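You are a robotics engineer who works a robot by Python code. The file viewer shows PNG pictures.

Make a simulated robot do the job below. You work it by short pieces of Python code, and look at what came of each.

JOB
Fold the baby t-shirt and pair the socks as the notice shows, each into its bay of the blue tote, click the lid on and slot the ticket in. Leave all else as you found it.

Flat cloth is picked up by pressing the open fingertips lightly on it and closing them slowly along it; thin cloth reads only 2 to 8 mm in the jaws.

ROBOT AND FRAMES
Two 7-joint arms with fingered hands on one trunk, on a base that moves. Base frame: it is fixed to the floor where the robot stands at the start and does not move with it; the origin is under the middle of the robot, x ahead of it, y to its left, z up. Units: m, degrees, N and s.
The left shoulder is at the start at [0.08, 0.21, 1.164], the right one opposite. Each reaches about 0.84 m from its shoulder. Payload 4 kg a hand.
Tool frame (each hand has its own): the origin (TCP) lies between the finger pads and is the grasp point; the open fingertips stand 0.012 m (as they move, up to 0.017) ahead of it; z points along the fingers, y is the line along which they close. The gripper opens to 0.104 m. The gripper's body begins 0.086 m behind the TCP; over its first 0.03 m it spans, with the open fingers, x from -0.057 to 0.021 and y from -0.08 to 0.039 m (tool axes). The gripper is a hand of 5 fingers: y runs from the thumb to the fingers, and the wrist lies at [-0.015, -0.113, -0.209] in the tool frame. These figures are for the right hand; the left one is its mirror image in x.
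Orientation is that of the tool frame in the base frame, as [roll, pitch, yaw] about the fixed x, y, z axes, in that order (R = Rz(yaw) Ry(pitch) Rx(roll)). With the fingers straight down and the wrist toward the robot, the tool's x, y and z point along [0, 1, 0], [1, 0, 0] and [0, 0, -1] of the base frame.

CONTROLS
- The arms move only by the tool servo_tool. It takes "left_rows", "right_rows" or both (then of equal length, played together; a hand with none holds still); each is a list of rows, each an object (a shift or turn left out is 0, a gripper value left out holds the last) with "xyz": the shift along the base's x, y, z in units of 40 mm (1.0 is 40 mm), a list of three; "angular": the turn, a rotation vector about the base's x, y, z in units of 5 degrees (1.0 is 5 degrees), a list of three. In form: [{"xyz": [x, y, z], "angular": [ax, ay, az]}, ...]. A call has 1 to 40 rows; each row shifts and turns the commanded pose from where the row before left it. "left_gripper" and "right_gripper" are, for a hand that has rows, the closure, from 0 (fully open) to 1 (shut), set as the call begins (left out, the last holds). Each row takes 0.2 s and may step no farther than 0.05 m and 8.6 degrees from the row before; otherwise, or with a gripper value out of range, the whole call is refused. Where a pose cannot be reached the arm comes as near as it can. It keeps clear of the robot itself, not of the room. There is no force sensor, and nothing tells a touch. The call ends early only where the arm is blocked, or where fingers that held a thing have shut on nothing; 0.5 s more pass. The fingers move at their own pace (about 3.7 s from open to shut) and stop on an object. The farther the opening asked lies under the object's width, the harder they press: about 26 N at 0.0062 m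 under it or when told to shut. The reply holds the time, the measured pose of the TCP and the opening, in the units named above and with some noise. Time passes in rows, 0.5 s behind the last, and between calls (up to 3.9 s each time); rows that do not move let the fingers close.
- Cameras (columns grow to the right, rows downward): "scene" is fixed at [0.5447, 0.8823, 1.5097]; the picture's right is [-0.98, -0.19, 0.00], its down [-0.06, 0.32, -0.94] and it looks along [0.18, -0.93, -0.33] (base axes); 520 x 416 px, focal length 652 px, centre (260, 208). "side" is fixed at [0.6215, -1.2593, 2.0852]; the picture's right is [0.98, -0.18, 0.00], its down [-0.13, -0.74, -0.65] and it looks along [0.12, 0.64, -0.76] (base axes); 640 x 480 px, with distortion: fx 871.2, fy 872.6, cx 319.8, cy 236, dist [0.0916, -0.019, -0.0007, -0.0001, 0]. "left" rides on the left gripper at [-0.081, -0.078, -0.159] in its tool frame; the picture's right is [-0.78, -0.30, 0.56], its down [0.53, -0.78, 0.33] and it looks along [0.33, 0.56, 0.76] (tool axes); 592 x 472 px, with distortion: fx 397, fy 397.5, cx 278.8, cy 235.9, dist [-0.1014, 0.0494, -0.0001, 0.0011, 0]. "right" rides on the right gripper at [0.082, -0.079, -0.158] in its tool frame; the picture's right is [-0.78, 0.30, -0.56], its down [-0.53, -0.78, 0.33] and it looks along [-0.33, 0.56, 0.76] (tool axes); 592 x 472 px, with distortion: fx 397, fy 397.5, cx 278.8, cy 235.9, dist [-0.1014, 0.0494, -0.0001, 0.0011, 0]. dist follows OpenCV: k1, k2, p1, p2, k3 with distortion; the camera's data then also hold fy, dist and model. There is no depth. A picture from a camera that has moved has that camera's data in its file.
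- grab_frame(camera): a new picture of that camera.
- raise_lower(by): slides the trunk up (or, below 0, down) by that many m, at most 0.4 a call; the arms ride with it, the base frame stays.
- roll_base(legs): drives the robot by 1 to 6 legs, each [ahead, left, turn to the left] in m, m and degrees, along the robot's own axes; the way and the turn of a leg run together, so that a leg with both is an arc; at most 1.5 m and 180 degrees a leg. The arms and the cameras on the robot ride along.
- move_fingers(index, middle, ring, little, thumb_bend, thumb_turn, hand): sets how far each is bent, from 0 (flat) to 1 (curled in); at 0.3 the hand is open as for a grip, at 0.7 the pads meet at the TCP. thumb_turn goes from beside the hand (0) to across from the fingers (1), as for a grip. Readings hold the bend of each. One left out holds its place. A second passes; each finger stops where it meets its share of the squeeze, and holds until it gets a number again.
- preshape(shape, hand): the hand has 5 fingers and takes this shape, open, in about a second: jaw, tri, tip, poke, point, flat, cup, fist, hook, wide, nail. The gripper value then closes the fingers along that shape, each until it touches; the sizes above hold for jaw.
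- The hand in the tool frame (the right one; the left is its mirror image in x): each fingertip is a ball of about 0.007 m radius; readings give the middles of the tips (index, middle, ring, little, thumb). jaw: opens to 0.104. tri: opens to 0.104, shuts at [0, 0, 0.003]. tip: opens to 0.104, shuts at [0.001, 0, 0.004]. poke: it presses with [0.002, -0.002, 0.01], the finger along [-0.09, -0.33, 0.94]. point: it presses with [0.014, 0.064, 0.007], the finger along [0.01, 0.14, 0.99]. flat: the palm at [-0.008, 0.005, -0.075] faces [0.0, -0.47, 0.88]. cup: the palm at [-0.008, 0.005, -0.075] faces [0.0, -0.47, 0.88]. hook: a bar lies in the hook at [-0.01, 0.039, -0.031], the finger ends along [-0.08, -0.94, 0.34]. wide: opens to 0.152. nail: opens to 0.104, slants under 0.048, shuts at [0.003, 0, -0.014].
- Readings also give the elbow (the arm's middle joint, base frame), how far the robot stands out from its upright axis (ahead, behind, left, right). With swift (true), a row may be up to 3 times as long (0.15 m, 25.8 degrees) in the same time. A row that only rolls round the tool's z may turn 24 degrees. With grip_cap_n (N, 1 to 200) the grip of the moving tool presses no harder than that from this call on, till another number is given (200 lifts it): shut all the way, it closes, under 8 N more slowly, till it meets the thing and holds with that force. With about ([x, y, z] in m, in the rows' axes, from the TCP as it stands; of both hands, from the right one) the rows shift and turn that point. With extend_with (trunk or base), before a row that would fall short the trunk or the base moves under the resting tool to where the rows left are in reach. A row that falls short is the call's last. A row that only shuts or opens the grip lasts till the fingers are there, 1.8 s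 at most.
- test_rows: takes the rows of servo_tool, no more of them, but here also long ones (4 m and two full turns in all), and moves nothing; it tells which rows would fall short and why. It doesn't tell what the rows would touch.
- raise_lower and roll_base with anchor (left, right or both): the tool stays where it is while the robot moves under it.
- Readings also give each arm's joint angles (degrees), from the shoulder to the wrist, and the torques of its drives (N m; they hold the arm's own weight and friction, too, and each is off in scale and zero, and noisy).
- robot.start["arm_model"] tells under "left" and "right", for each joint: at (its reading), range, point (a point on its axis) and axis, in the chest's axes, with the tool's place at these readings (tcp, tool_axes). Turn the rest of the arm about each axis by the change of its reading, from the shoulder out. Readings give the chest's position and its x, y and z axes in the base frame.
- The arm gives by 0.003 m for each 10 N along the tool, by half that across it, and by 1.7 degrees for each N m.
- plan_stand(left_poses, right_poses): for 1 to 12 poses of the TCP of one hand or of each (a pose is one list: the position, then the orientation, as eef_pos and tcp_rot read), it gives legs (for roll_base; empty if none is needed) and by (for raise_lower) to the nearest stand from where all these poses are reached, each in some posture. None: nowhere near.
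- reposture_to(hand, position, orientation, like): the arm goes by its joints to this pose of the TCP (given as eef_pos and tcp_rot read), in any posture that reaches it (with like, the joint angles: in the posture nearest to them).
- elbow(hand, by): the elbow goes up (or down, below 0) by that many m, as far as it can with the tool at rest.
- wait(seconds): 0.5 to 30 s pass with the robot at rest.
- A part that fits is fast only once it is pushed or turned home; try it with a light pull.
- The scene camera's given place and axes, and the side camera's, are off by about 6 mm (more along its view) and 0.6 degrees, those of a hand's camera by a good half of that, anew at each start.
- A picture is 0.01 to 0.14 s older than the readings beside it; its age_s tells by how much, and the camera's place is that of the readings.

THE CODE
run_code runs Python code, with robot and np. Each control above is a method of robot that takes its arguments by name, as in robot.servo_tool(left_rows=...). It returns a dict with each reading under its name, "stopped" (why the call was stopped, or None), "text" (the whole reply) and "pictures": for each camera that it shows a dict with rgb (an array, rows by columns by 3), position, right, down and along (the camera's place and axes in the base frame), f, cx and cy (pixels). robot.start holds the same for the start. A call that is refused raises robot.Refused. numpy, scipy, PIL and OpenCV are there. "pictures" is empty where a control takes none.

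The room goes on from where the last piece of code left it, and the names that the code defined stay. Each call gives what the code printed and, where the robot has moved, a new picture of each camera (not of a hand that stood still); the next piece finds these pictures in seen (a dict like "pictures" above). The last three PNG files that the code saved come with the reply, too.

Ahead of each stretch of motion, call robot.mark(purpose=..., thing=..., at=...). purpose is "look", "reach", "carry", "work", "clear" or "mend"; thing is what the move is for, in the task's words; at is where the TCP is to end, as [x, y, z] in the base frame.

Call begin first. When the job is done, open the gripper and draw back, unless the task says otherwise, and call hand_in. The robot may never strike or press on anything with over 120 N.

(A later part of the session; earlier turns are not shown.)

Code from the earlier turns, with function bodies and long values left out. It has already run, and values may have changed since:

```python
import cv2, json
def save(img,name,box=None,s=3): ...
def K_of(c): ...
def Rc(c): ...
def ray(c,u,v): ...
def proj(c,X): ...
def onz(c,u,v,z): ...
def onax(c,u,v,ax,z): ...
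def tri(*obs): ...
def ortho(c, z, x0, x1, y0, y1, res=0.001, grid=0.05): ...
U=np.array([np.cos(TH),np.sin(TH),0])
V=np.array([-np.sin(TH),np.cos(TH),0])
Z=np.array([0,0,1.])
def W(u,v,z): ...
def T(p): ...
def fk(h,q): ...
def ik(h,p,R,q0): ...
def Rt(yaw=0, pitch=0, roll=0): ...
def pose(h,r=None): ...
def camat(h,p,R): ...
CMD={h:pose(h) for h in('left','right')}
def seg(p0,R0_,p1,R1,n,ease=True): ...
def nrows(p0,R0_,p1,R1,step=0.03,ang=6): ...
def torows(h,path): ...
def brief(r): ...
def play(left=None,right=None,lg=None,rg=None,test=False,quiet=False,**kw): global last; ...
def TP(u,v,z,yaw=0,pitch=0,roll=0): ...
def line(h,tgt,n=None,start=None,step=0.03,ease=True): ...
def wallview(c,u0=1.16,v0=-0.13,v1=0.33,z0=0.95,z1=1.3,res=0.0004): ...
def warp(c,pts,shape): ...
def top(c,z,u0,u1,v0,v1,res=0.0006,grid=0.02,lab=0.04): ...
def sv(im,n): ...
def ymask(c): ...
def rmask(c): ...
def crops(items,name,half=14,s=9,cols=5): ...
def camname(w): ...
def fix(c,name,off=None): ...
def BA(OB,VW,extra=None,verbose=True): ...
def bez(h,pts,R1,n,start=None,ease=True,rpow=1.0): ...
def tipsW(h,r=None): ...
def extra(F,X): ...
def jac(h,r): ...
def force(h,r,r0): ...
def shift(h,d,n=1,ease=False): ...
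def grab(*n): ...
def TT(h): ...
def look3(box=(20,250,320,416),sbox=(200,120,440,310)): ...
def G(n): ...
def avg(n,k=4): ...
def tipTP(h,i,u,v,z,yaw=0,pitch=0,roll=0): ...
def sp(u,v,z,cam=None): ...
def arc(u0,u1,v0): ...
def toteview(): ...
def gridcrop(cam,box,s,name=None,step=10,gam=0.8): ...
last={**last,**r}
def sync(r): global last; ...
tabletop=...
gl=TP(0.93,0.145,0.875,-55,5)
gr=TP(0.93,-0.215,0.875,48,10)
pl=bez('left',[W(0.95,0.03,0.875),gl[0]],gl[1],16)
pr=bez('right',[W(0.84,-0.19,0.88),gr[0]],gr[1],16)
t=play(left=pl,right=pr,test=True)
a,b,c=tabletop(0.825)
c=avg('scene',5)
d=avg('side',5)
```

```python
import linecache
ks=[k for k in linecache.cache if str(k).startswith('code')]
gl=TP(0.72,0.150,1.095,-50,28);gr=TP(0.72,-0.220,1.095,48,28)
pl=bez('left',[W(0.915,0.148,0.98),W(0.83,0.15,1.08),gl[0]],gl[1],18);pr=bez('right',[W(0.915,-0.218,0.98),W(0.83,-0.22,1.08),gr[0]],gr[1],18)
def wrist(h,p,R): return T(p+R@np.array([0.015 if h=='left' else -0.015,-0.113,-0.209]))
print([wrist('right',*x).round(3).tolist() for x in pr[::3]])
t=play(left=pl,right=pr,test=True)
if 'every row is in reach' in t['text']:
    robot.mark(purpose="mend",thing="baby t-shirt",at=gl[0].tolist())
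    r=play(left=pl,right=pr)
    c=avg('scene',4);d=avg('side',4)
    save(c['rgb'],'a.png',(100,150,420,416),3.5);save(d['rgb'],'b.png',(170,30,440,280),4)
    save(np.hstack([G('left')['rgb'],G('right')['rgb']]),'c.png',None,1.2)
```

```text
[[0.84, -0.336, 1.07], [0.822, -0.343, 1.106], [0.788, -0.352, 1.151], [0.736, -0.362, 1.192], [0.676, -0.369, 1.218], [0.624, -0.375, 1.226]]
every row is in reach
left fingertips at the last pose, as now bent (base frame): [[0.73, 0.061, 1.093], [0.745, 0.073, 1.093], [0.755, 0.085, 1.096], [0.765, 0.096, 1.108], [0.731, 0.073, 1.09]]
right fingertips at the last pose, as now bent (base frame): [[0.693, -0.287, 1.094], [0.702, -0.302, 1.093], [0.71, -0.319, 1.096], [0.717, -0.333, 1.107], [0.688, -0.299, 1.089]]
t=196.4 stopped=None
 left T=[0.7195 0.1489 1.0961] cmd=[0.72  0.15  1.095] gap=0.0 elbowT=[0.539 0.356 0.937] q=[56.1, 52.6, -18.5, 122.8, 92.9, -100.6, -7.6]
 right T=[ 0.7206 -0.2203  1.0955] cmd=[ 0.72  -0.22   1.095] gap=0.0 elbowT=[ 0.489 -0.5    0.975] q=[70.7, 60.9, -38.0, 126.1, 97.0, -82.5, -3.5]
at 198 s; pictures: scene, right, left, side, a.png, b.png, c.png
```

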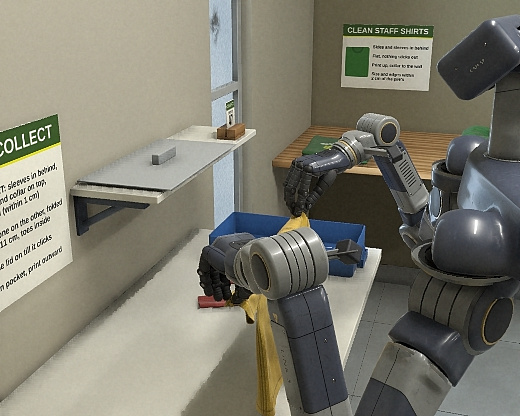

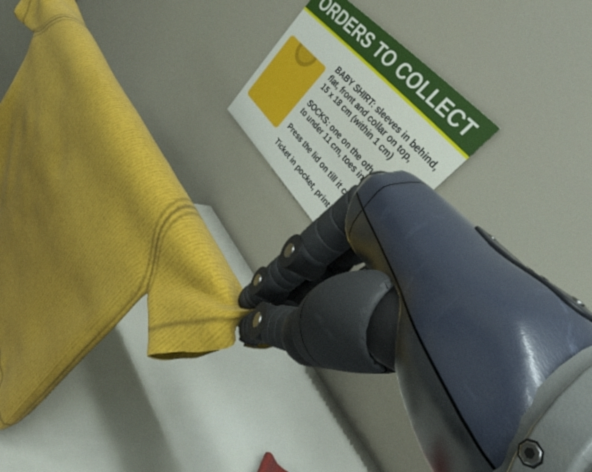

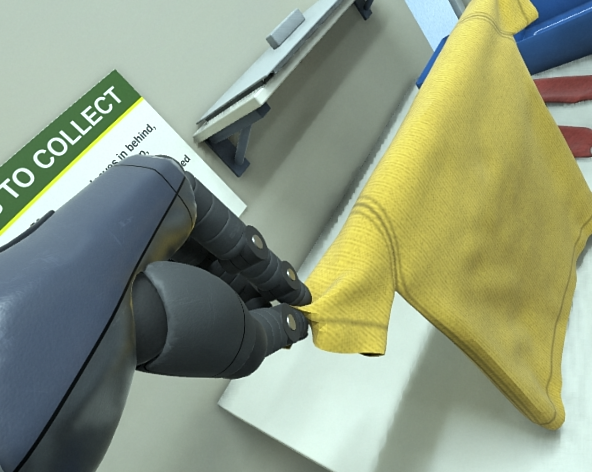

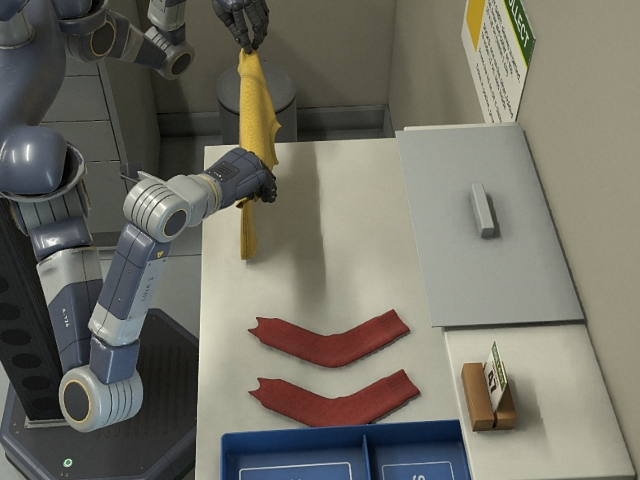

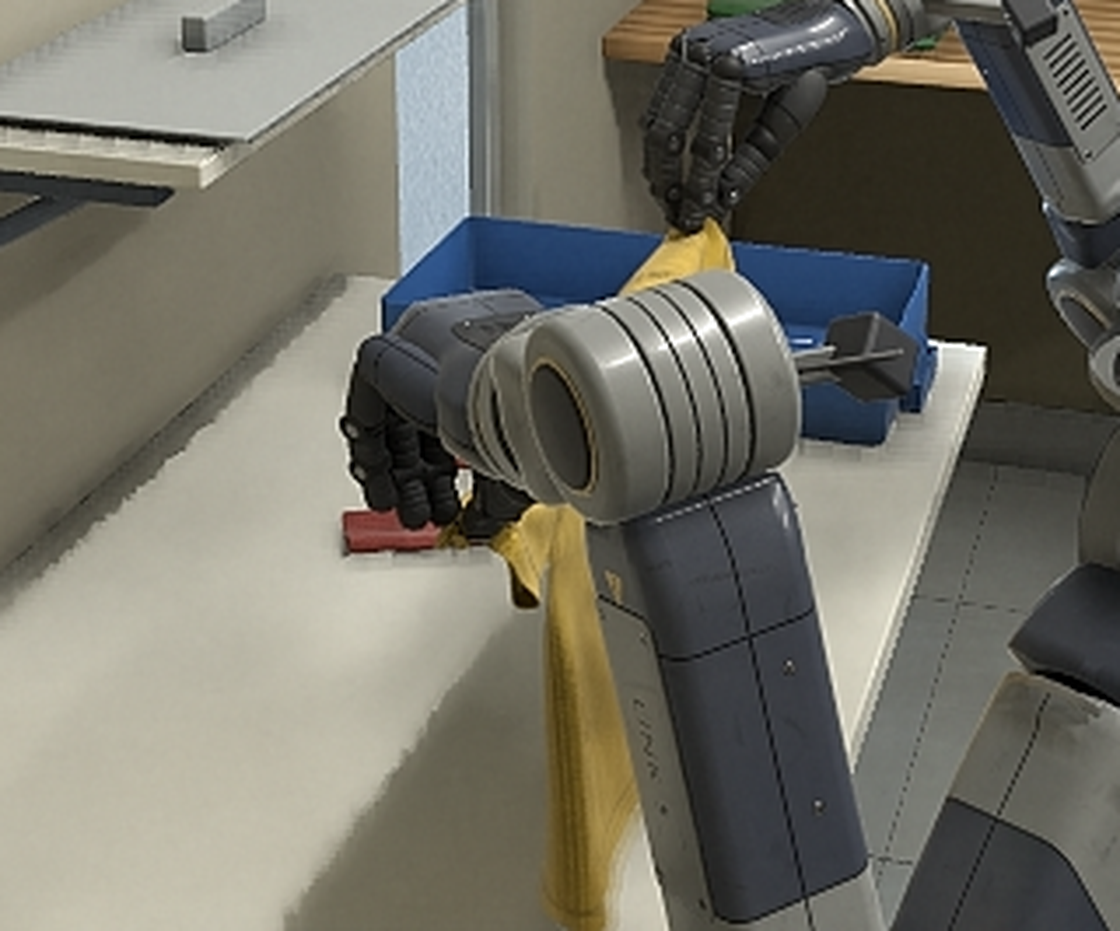

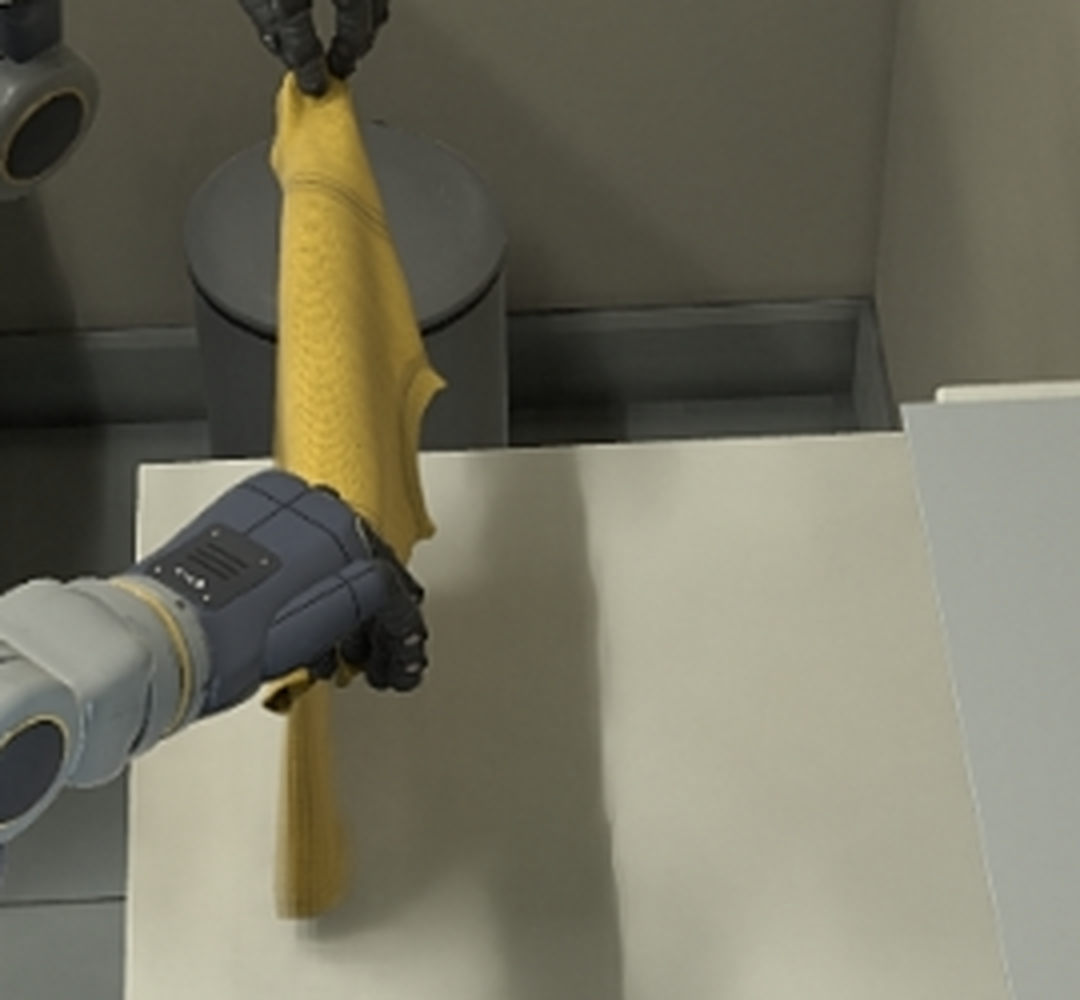

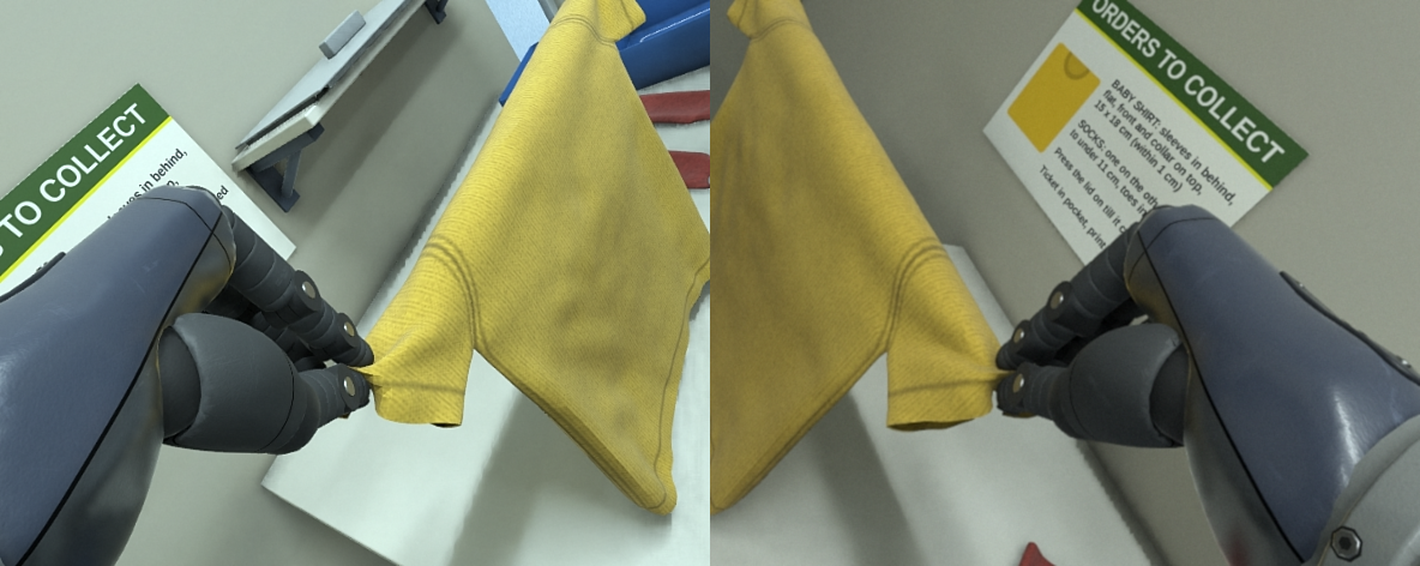

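```python
a,b=avg('left',3),avg('right',3)
def front(c,u,v0,v1,z0,z1,res=0.0005,grid=0.02,lab=0.04):
    zs=np.arange(z1,z0,-res);vs=np.arange(v1,v0,-res)
    ZZ,VV=np.meshgrid(zs,vs,indexing='ij')
    im=warp(c,u*U+VV.reshape(-1,1)*V+ZZ.reshape(-1,1)*Z,ZZ.shape)
    ov=im.copy()
    for k in range(int(np.ceil(z0/grid)),int(np.floor(z1/grid))+1):
        r=int(round((z1-k*grid)/res)); cv2.line(ov,(0,r),(im.shape[1],r),(0,200,255),1)
    for k in range(int(np.ceil(v0/grid)),int(np.floor(v1/grid))+1):
        r=int(round((v1-k*grid)/res)); cv2.line(ov,(r,0),(r,im.shape[0]),(0,200,255),1)
    im=cv2.addWeighted(im,0.7,ov,0.3,0)
    for k in range(int(np.ceil(z0/lab)),int(np.floor(z1/lab))+1):
        r=int(round((z1-k*lab)/res)); cv2.putText(im,'%.2f'%(k*lab),(0,r+4),0,0.42,(255,0,255),1,cv2.LINE_AA)
    for k in range(int(np.ceil(v0/lab)),int(np.floor(v1/lab))+1):
        r=int(round((v1-k*lab)/res)); cv2.putText(im,'%.2f'%(k*lab),(r-16,12),0,0.42,(255,0,255),1,cv2.LINE_AA)
    return im
sv(np.hstack([front(a,0.71,-0.24,0.18,0.80,1.13,0.0006),front(b,0.71,-0.24,0.18,0.80,1.13,0.0006)]),'a.png')
save(a['rgb'],'b.png',(380,150,592,460),3.5)
d=avg('side',6);save(d['rgb'],'c.png',(220,190,290,280),10)
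```

```text
at 204 s; pictures: a.png, b.png, c.png
```

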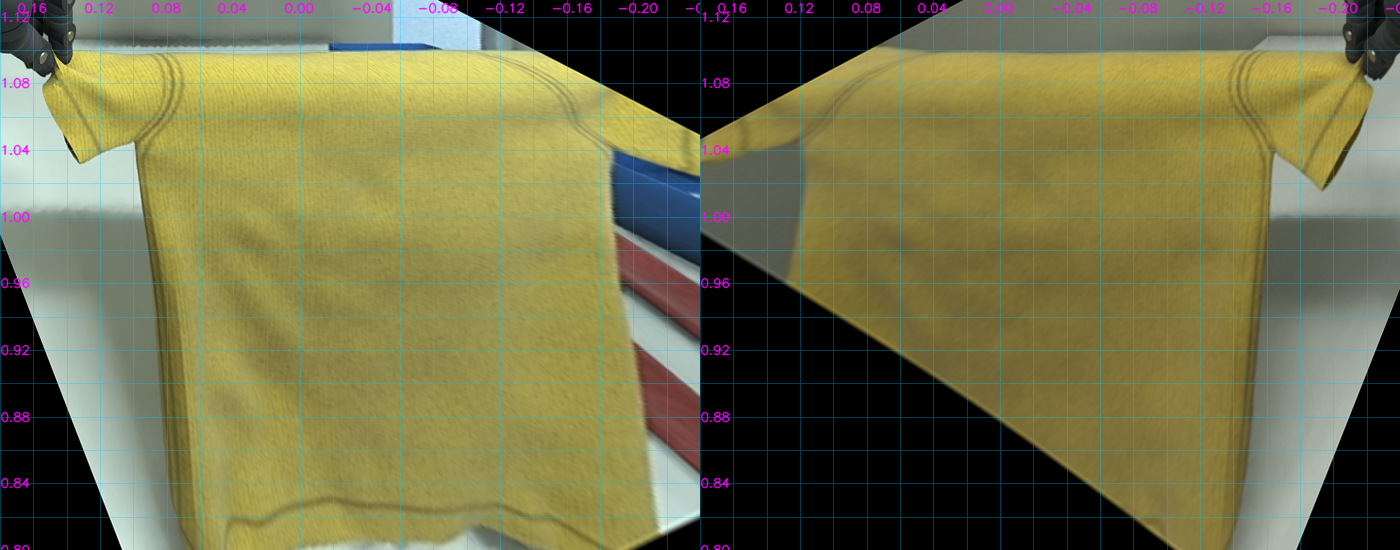

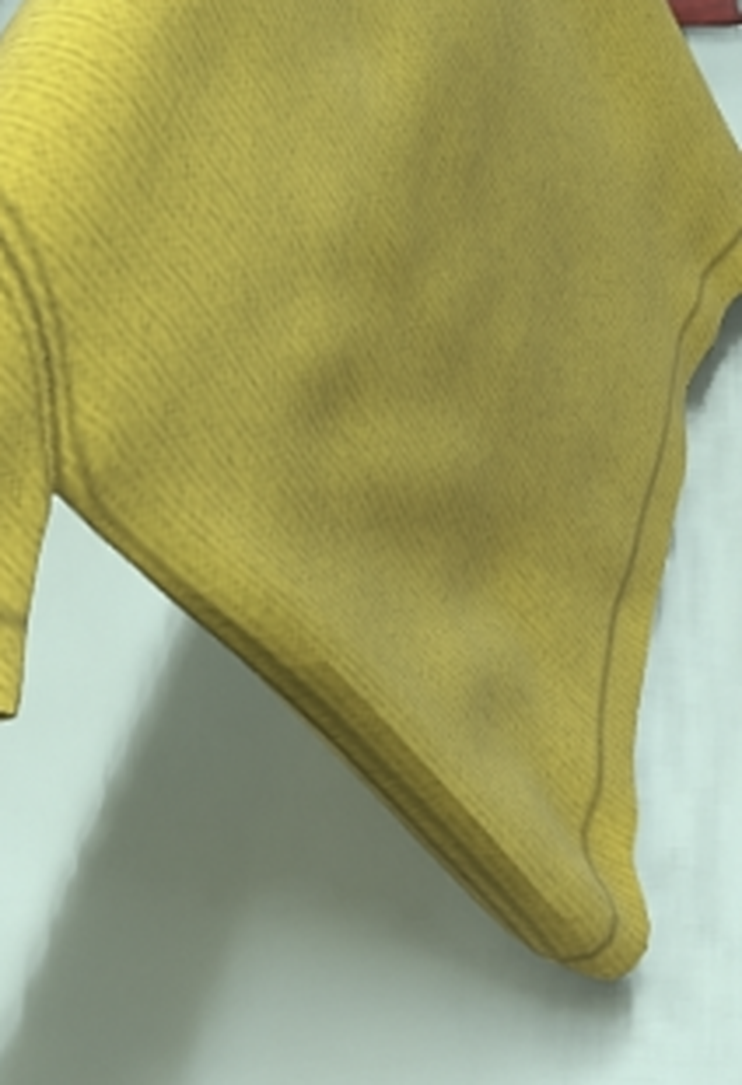

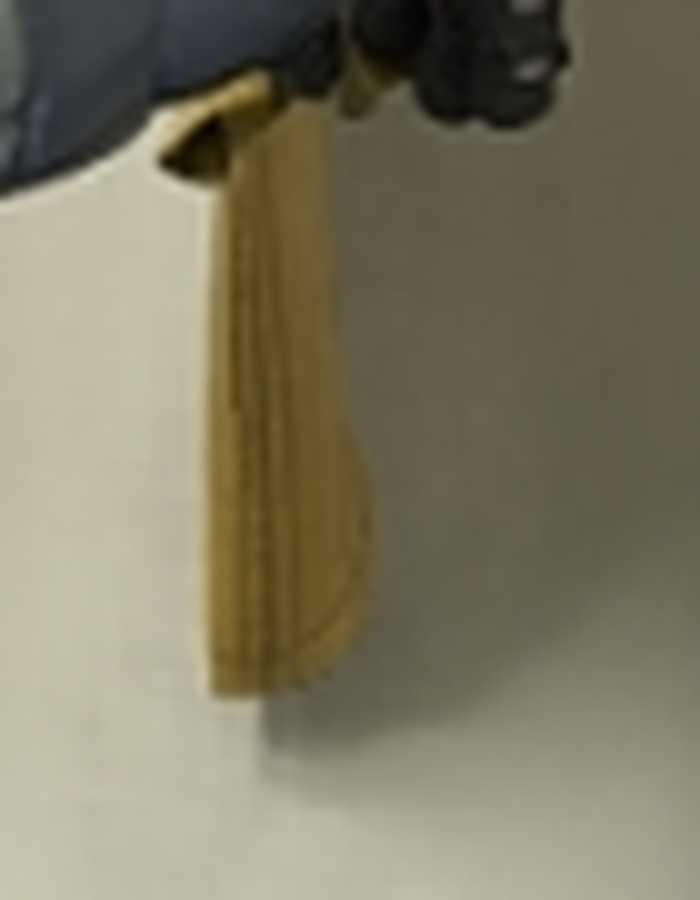

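```python
m=0.005
al=TP(0.665,0.150+m,1.09,-50,26);ar=TP(0.665,-0.220+m,1.09,48,26)
gl=TP(0.922,0.152+m,0.845,-55,5);gr=TP(0.922,-0.222+m,0.845,48,8)
pl=bez('left',[W(0.68,0.152,1.105),al[0]],al[1],5);pr=bez('right',[W(0.68,-0.218,1.105),ar[0]],ar[1],5)
pl+=bez('left',[W(0.73,0.155,1.06),W(0.88,0.155,0.915),gl[0]],gl[1],22,start=al);pr+=bez('right',[W(0.73,-0.215,1.06),W(0.88,-0.215,0.915),gr[0]],gr[1],22,start=ar)
t=play(left=pl,right=pr,test=True)
if 'every row is in reach' in t['text']:
    robot.mark(purpose="mend",thing="baby t-shirt",at=gl[0].tolist())
    r=play(left=pl,right=pr)
    a,b,d=tabletop(0.828)
```

```text
every row is in reach
left fingertips at the last pose, as now bent (base frame): [[0.931, 0.047, 0.841], [0.946, 0.058, 0.842], [0.958, 0.068, 0.846], [0.971, 0.074, 0.859], [0.932, 0.06, 0.842]]
right fingertips at the last pose, as now bent (base frame): [[0.893, -0.307, 0.842], [0.902, -0.322, 0.841], [0.911, -0.338, 0.846], [0.921, -0.349, 0.858], [0.888, -0.32, 0.841]]
t=214.2 stopped=None
 left T=[0.9217 0.157  0.8458] cmd=[0.922 0.157 0.845] gap=0.0 elbowT=[0.58  0.318 0.934] q=[39.7, 50.8, -46.0, 72.5, 66.6, -79.5, -46.0]
 right T=[ 0.9221 -0.2169  0.846 ] cmd=[ 0.922 -0.217  0.845] gap=0.0 elbowT=[ 0.569 -0.439  0.951] q=[45.9, 54.1, -63.1, 79.1, 70.9, -65.1, -31.6]
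at 214 s; pictures: scene, right, left, side, c.png, a.png, b.png
```

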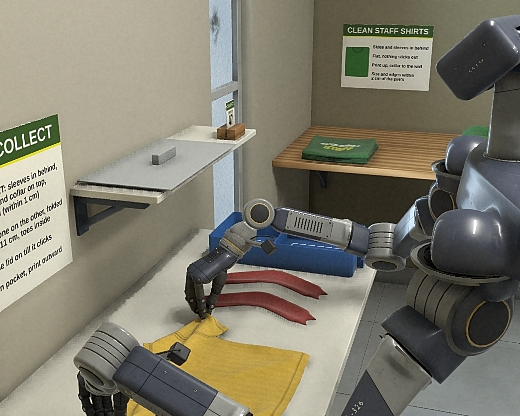

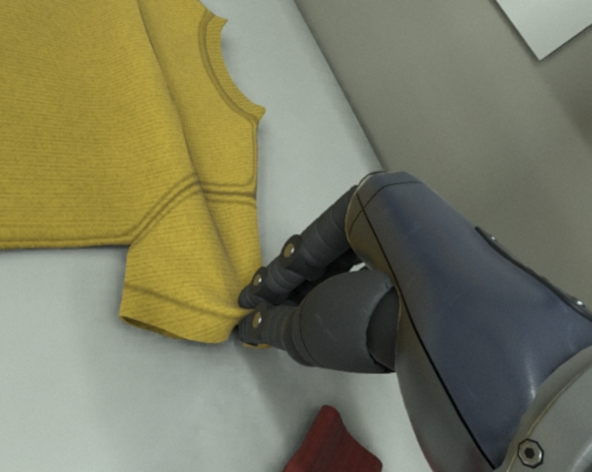

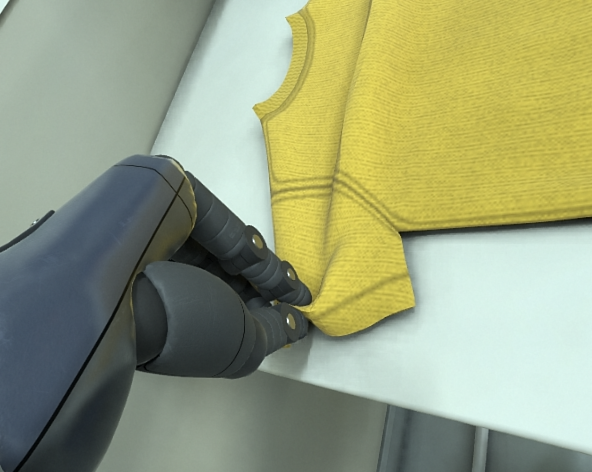

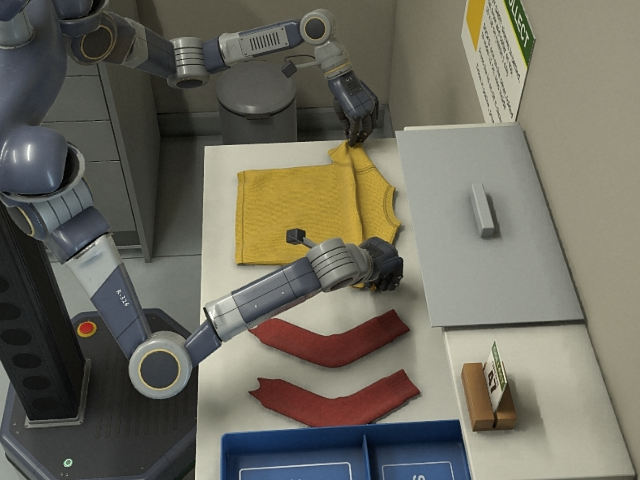

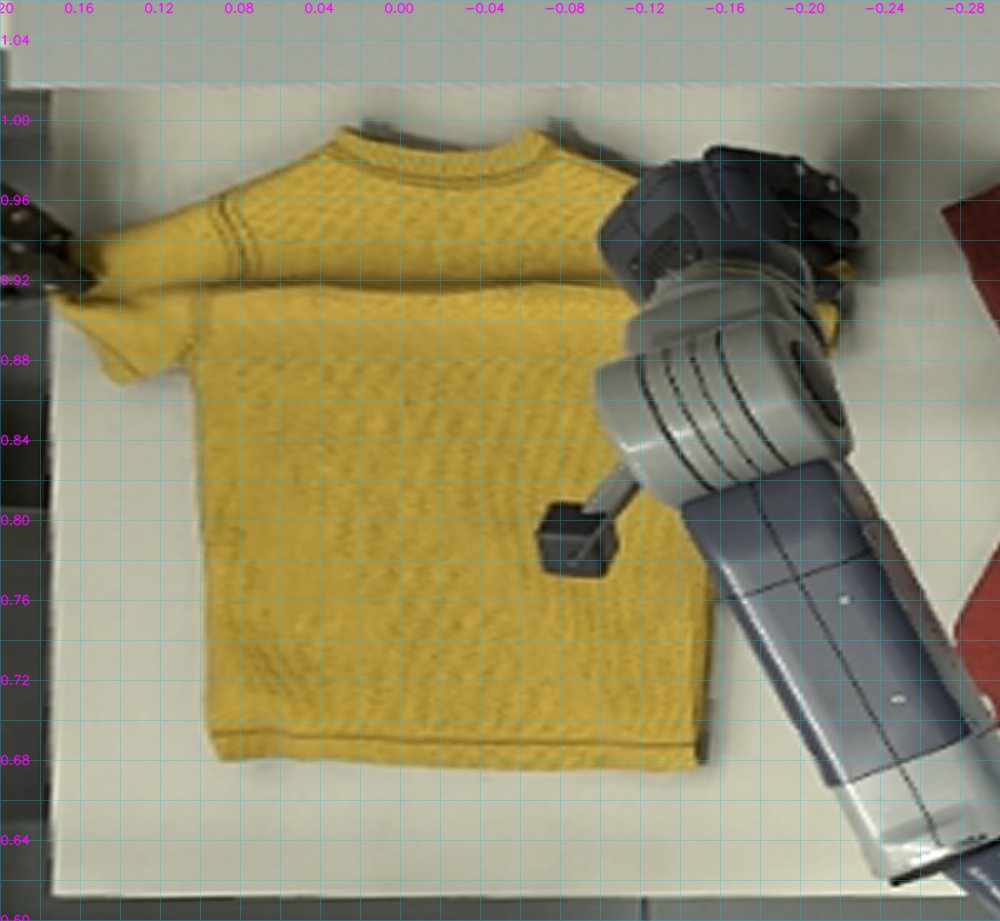

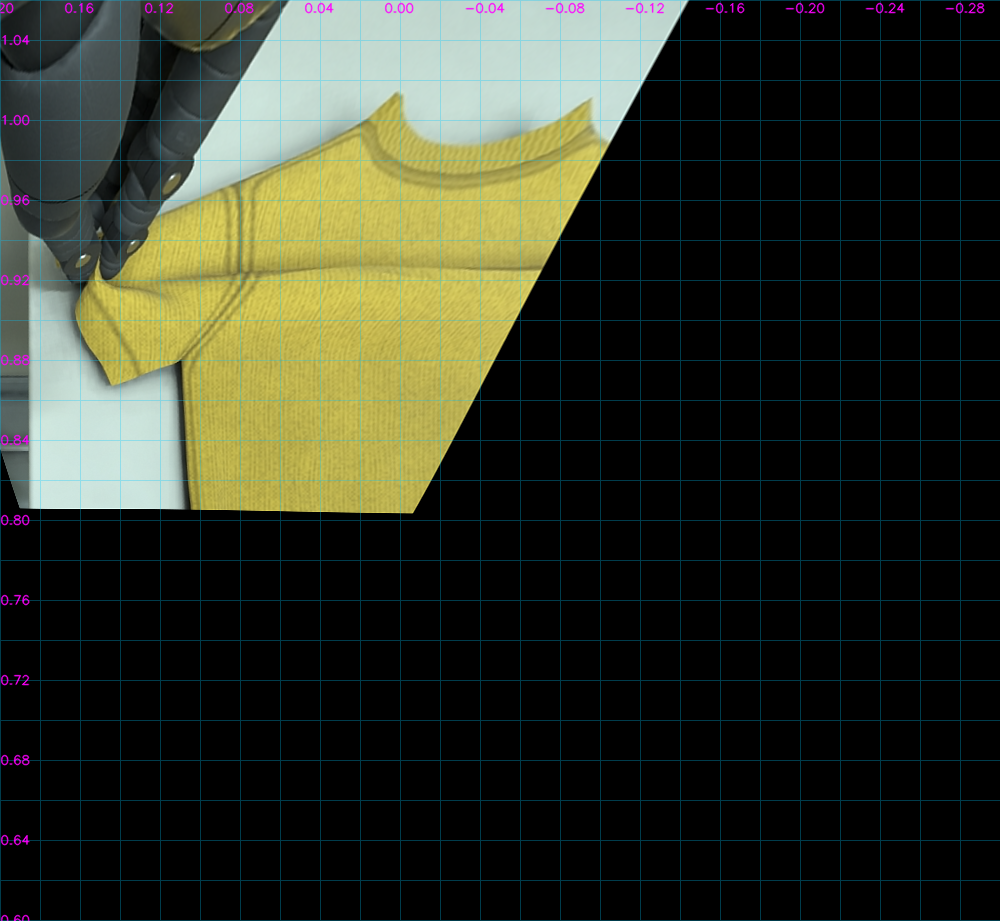

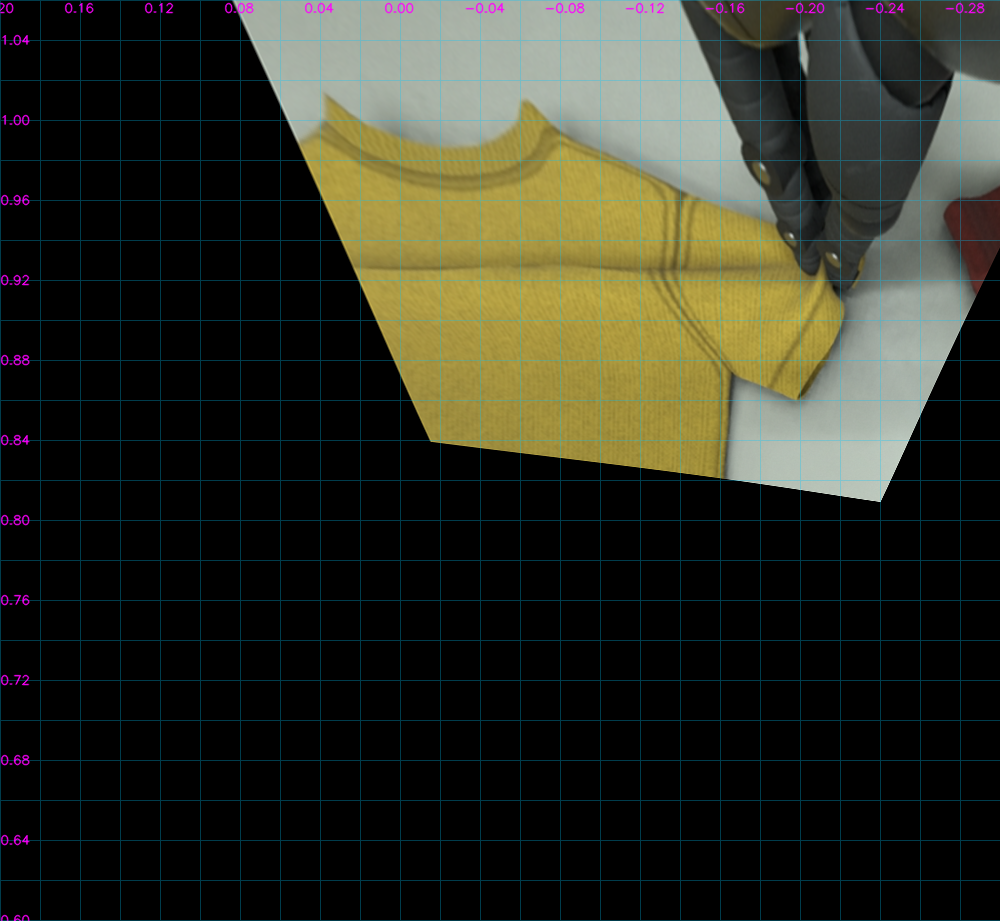

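```python
robot.mark(purpose="mend",thing="baby t-shirt",at=W(0.958,0.035,0.85).tolist())
al=TP(0.920,0.166,0.852,-55,3);ar=TP(0.920,-0.226,0.852,48,4)
pl=line('left',al,n=5,ease=False);pr=line('right',ar,n=5,ease=False)
gl=TP(0.960,0.032,0.850,-35,1);gr=TP(0.960,-0.092,0.850,35,1)
pl+=bez('left',[W(0.92,0.175,0.885),W(0.955,0.06,0.90),gl[0]],gl[1],12,start=al);pr+=bez('right',[W(0.92,-0.232,0.885),W(0.955,-0.12,0.90),gr[0]],gr[1],12,start=ar)
t=play(left=pl,right=pr,test=True)
if 'every row is in reach' in t['text']:
    r=play(left=pl,right=pr,lg=0.76,rg=0.76)
    a,b,d=tabletop(0.828)
    print(T(tipsW('left')).round(3),T(tipsW('right')).round(3))
```

```text
every row is in reach
left fingertips at the last pose, as now bent (base frame): [[0.957, -0.082, 0.846], [0.968, -0.066, 0.847], [0.976, -0.054, 0.851], [0.987, -0.044, 0.864], [0.954, -0.07, 0.848]]
right fingertips at the last pose, as now bent (base frame): [[0.946, -0.188, 0.846], [0.952, -0.204, 0.846], [0.958, -0.221, 0.851], [0.966, -0.234, 0.863], [0.938, -0.199, 0.847]]
t=218.2 stopped=None
 left T=[0.9595 0.0314 0.8509] cmd=[0.96  0.032 0.85 ] gap=0.027 elbowT=[0.634 0.263 0.95 ] q=[20.9, 54.5, -50.7, 72.5, 44.5, -70.4, -4.7]
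 right T=[ 0.96   -0.0924  0.8504] cmd=[ 0.96  -0.092  0.85 ] gap=0.0257 elbowT=[ 0.655 -0.371  0.992] q=[21.9, 63.2, -66.4, 70.6, 53.1, -62.8, 5.0]
[[0.972 0.015 0.848]
 [0.982 0.029 0.847]
 [0.991 0.042 0.85 ]
 [1.002 0.054 0.863]
 [0.942 0.043 0.847]] [[ 0.973 -0.076  0.847]
 [ 0.982 -0.09   0.846]
 [ 0.992 -0.103  0.851]
 [ 1.002 -0.115  0.862]
 [ 0.943 -0.105  0.847]]
at 218 s; pictures: scene, right, left, side, c.png, a.png, b.png
```

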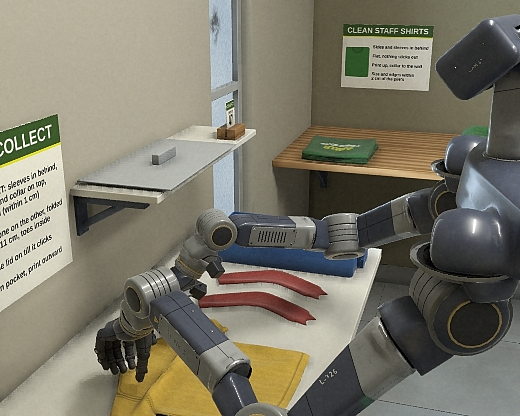

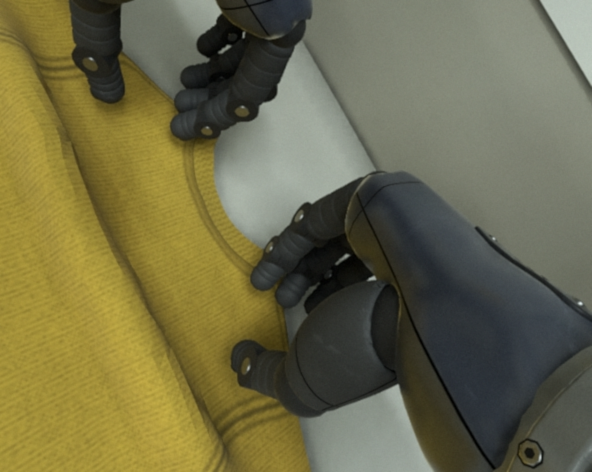

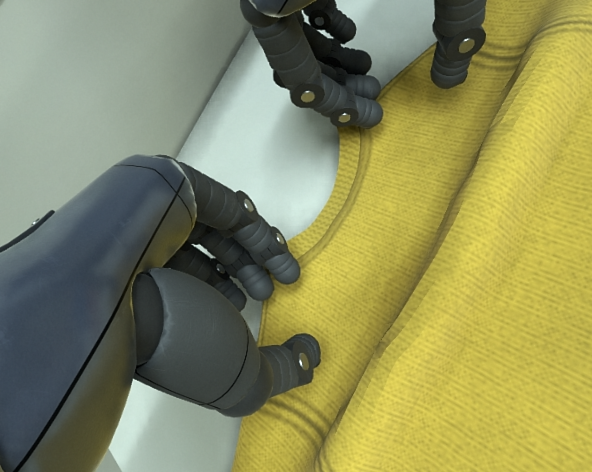

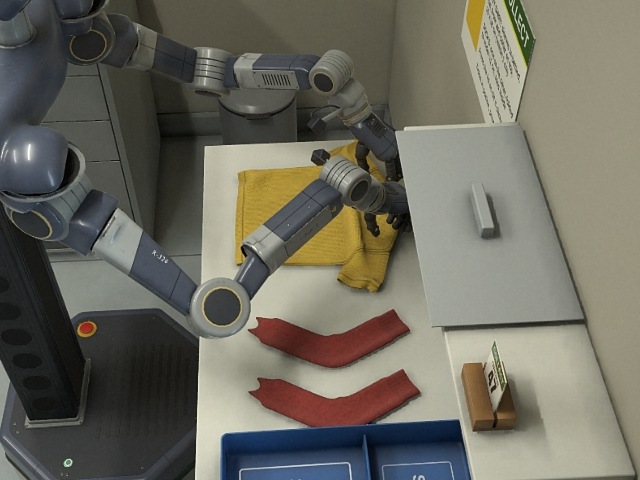

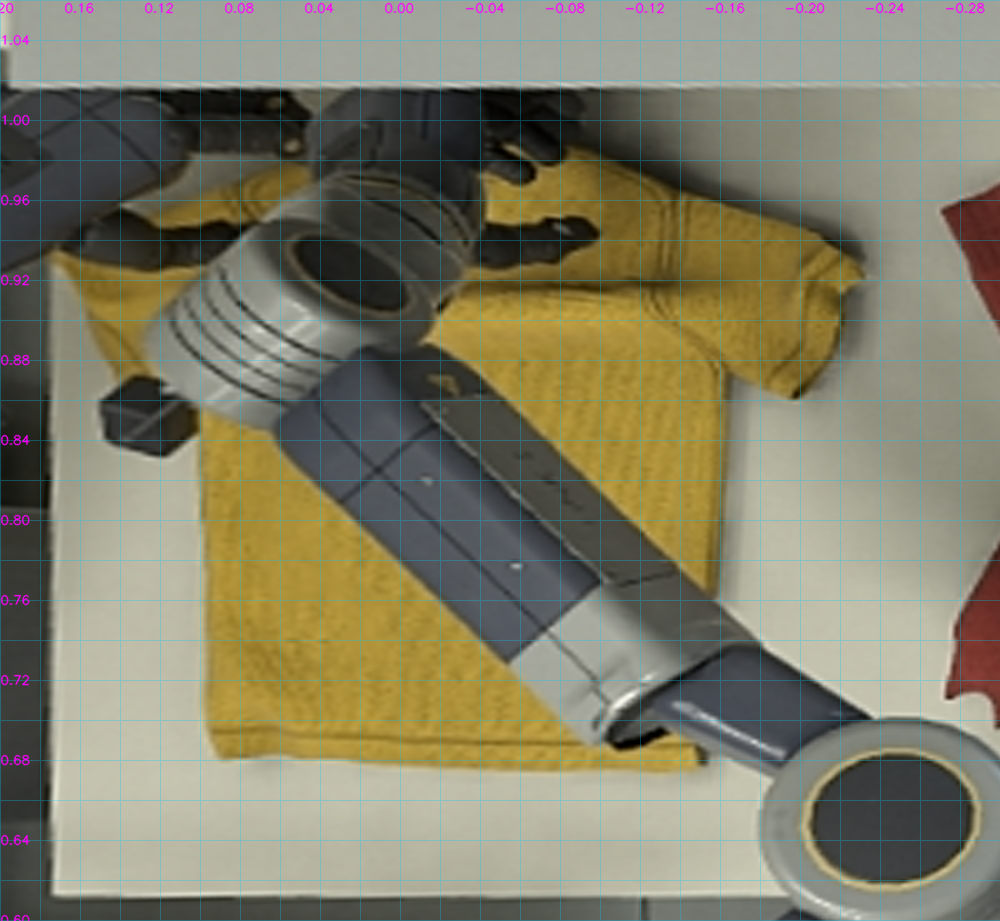

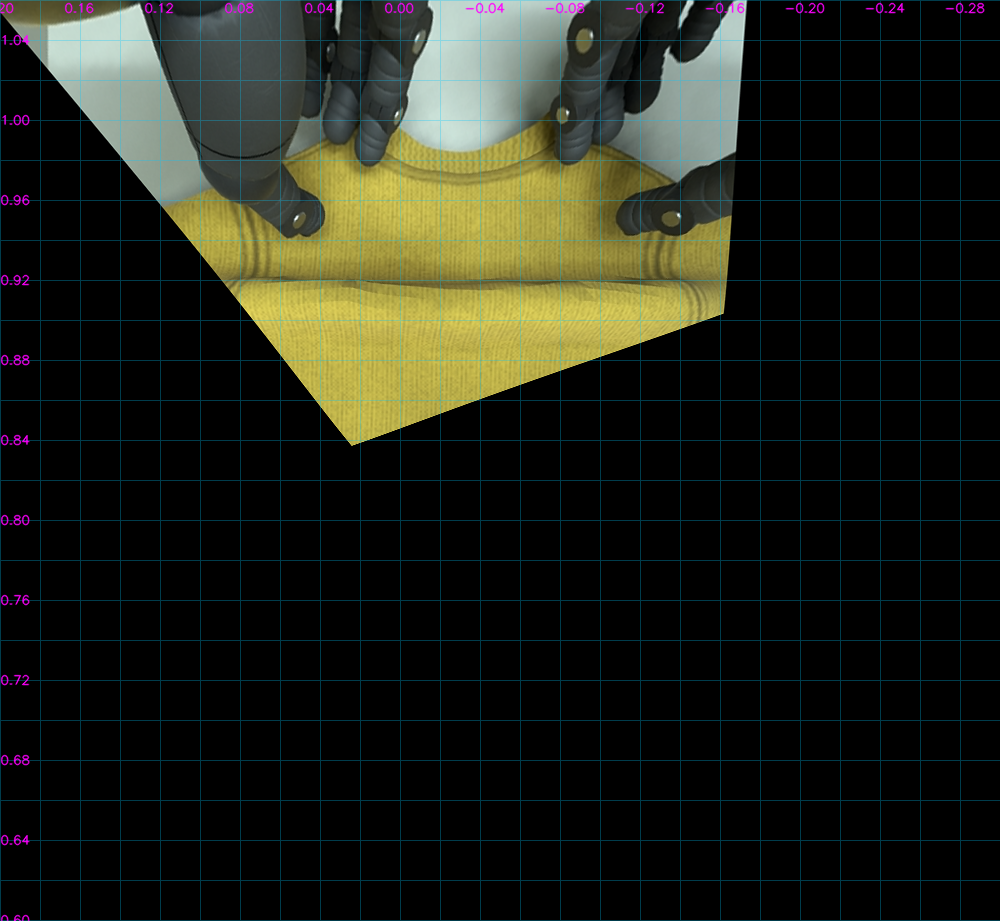

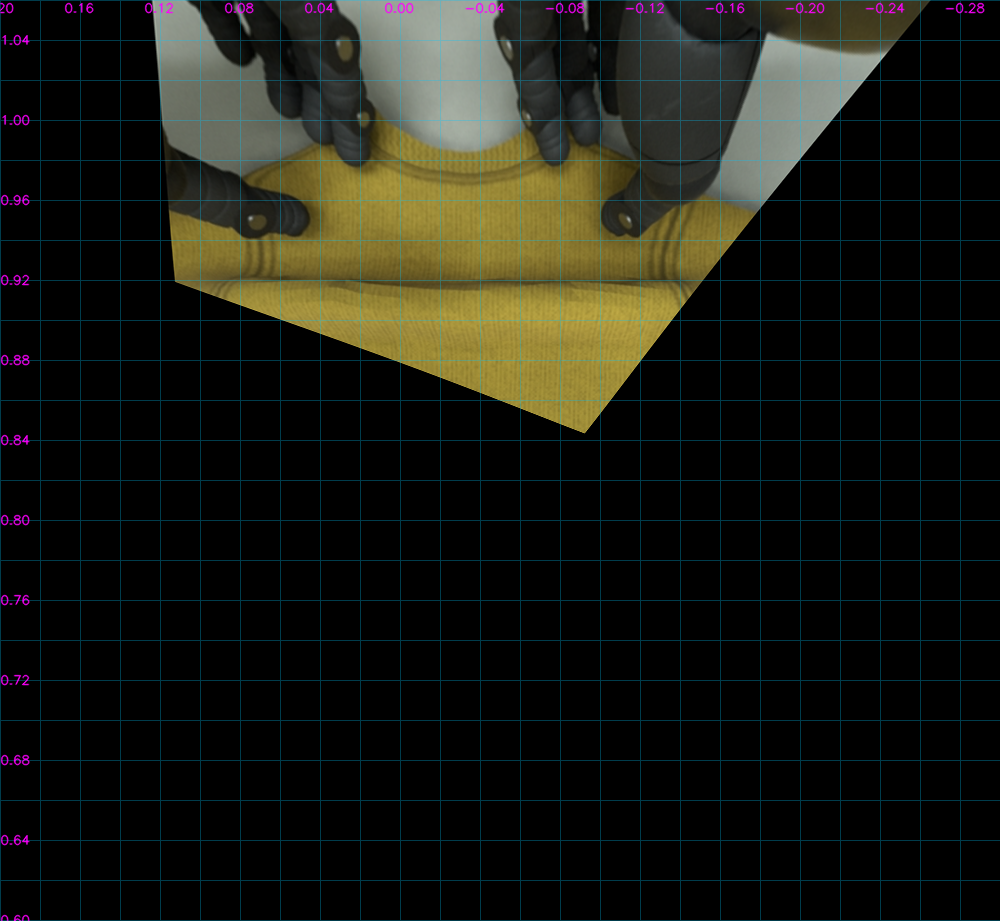

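```python
robot.mark(purpose="mend",thing="baby t-shirt",at=W(0.992,0.033,0.832).tolist())
ref=dict(last)
al=TP(0.955,0.032,0.8322,-35,1);ar=TP(0.955,-0.092,0.8322,35,1)
gl=TP(0.992,0.033,0.8322,-35,1);gr=TP(0.992,-0.093,0.8322,35,1)
pl=line('left',al,n=4)+line('left',gl,n=7,start=al);pr=line('right',ar,n=4)+line('right',gr,n=7,start=ar)
t=play(left=pl,right=pr,test=True)
if 'every row is in reach' in t['text']:
    r=play(left=pl,right=pr)
    for h in('left','right'):print(h,force(h,r,ref).round(1))
    a,b,d=tabletop(0.826)
```

```text
every row is in reach
left fingertips at the last pose, as now bent (base frame): [[1.001, -0.095, 0.829], [1.012, -0.082, 0.829], [1.022, -0.07, 0.833], [1.034, -0.059, 0.846], [0.974, -0.063, 0.83]]
right fingertips at the last pose, as now bent (base frame): [[0.991, -0.187, 0.829], [0.998, -0.202, 0.829], [1.006, -0.215, 0.833], [1.016, -0.229, 0.846], [0.958, -0.211, 0.83]]
t=220.9 stopped=None
 left T=[0.9918 0.0327 0.8339] cmd=[0.992  0.033  0.8322] gap=0.0184 elbowT=[0.648 0.253 0.963] q=[17.6, 57.5, -50.3, 61.6, 47.4, -64.8, -9.3]
 right T=[ 0.9924 -0.0926  0.8334] cmd=[ 0.992  -0.093   0.8322] gap=0.0254 elbowT=[ 0.666 -0.352  0.996] q=[17.1, 64.2, -64.2, 59.4, 55.4, -58.6, -1.3]
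left [ 1.4 -1.2 -1.4]
right [ 0.6  0.4 -0. ]
at 221 s; pictures: scene, right, left, side, c.png, a.png, b.png
```

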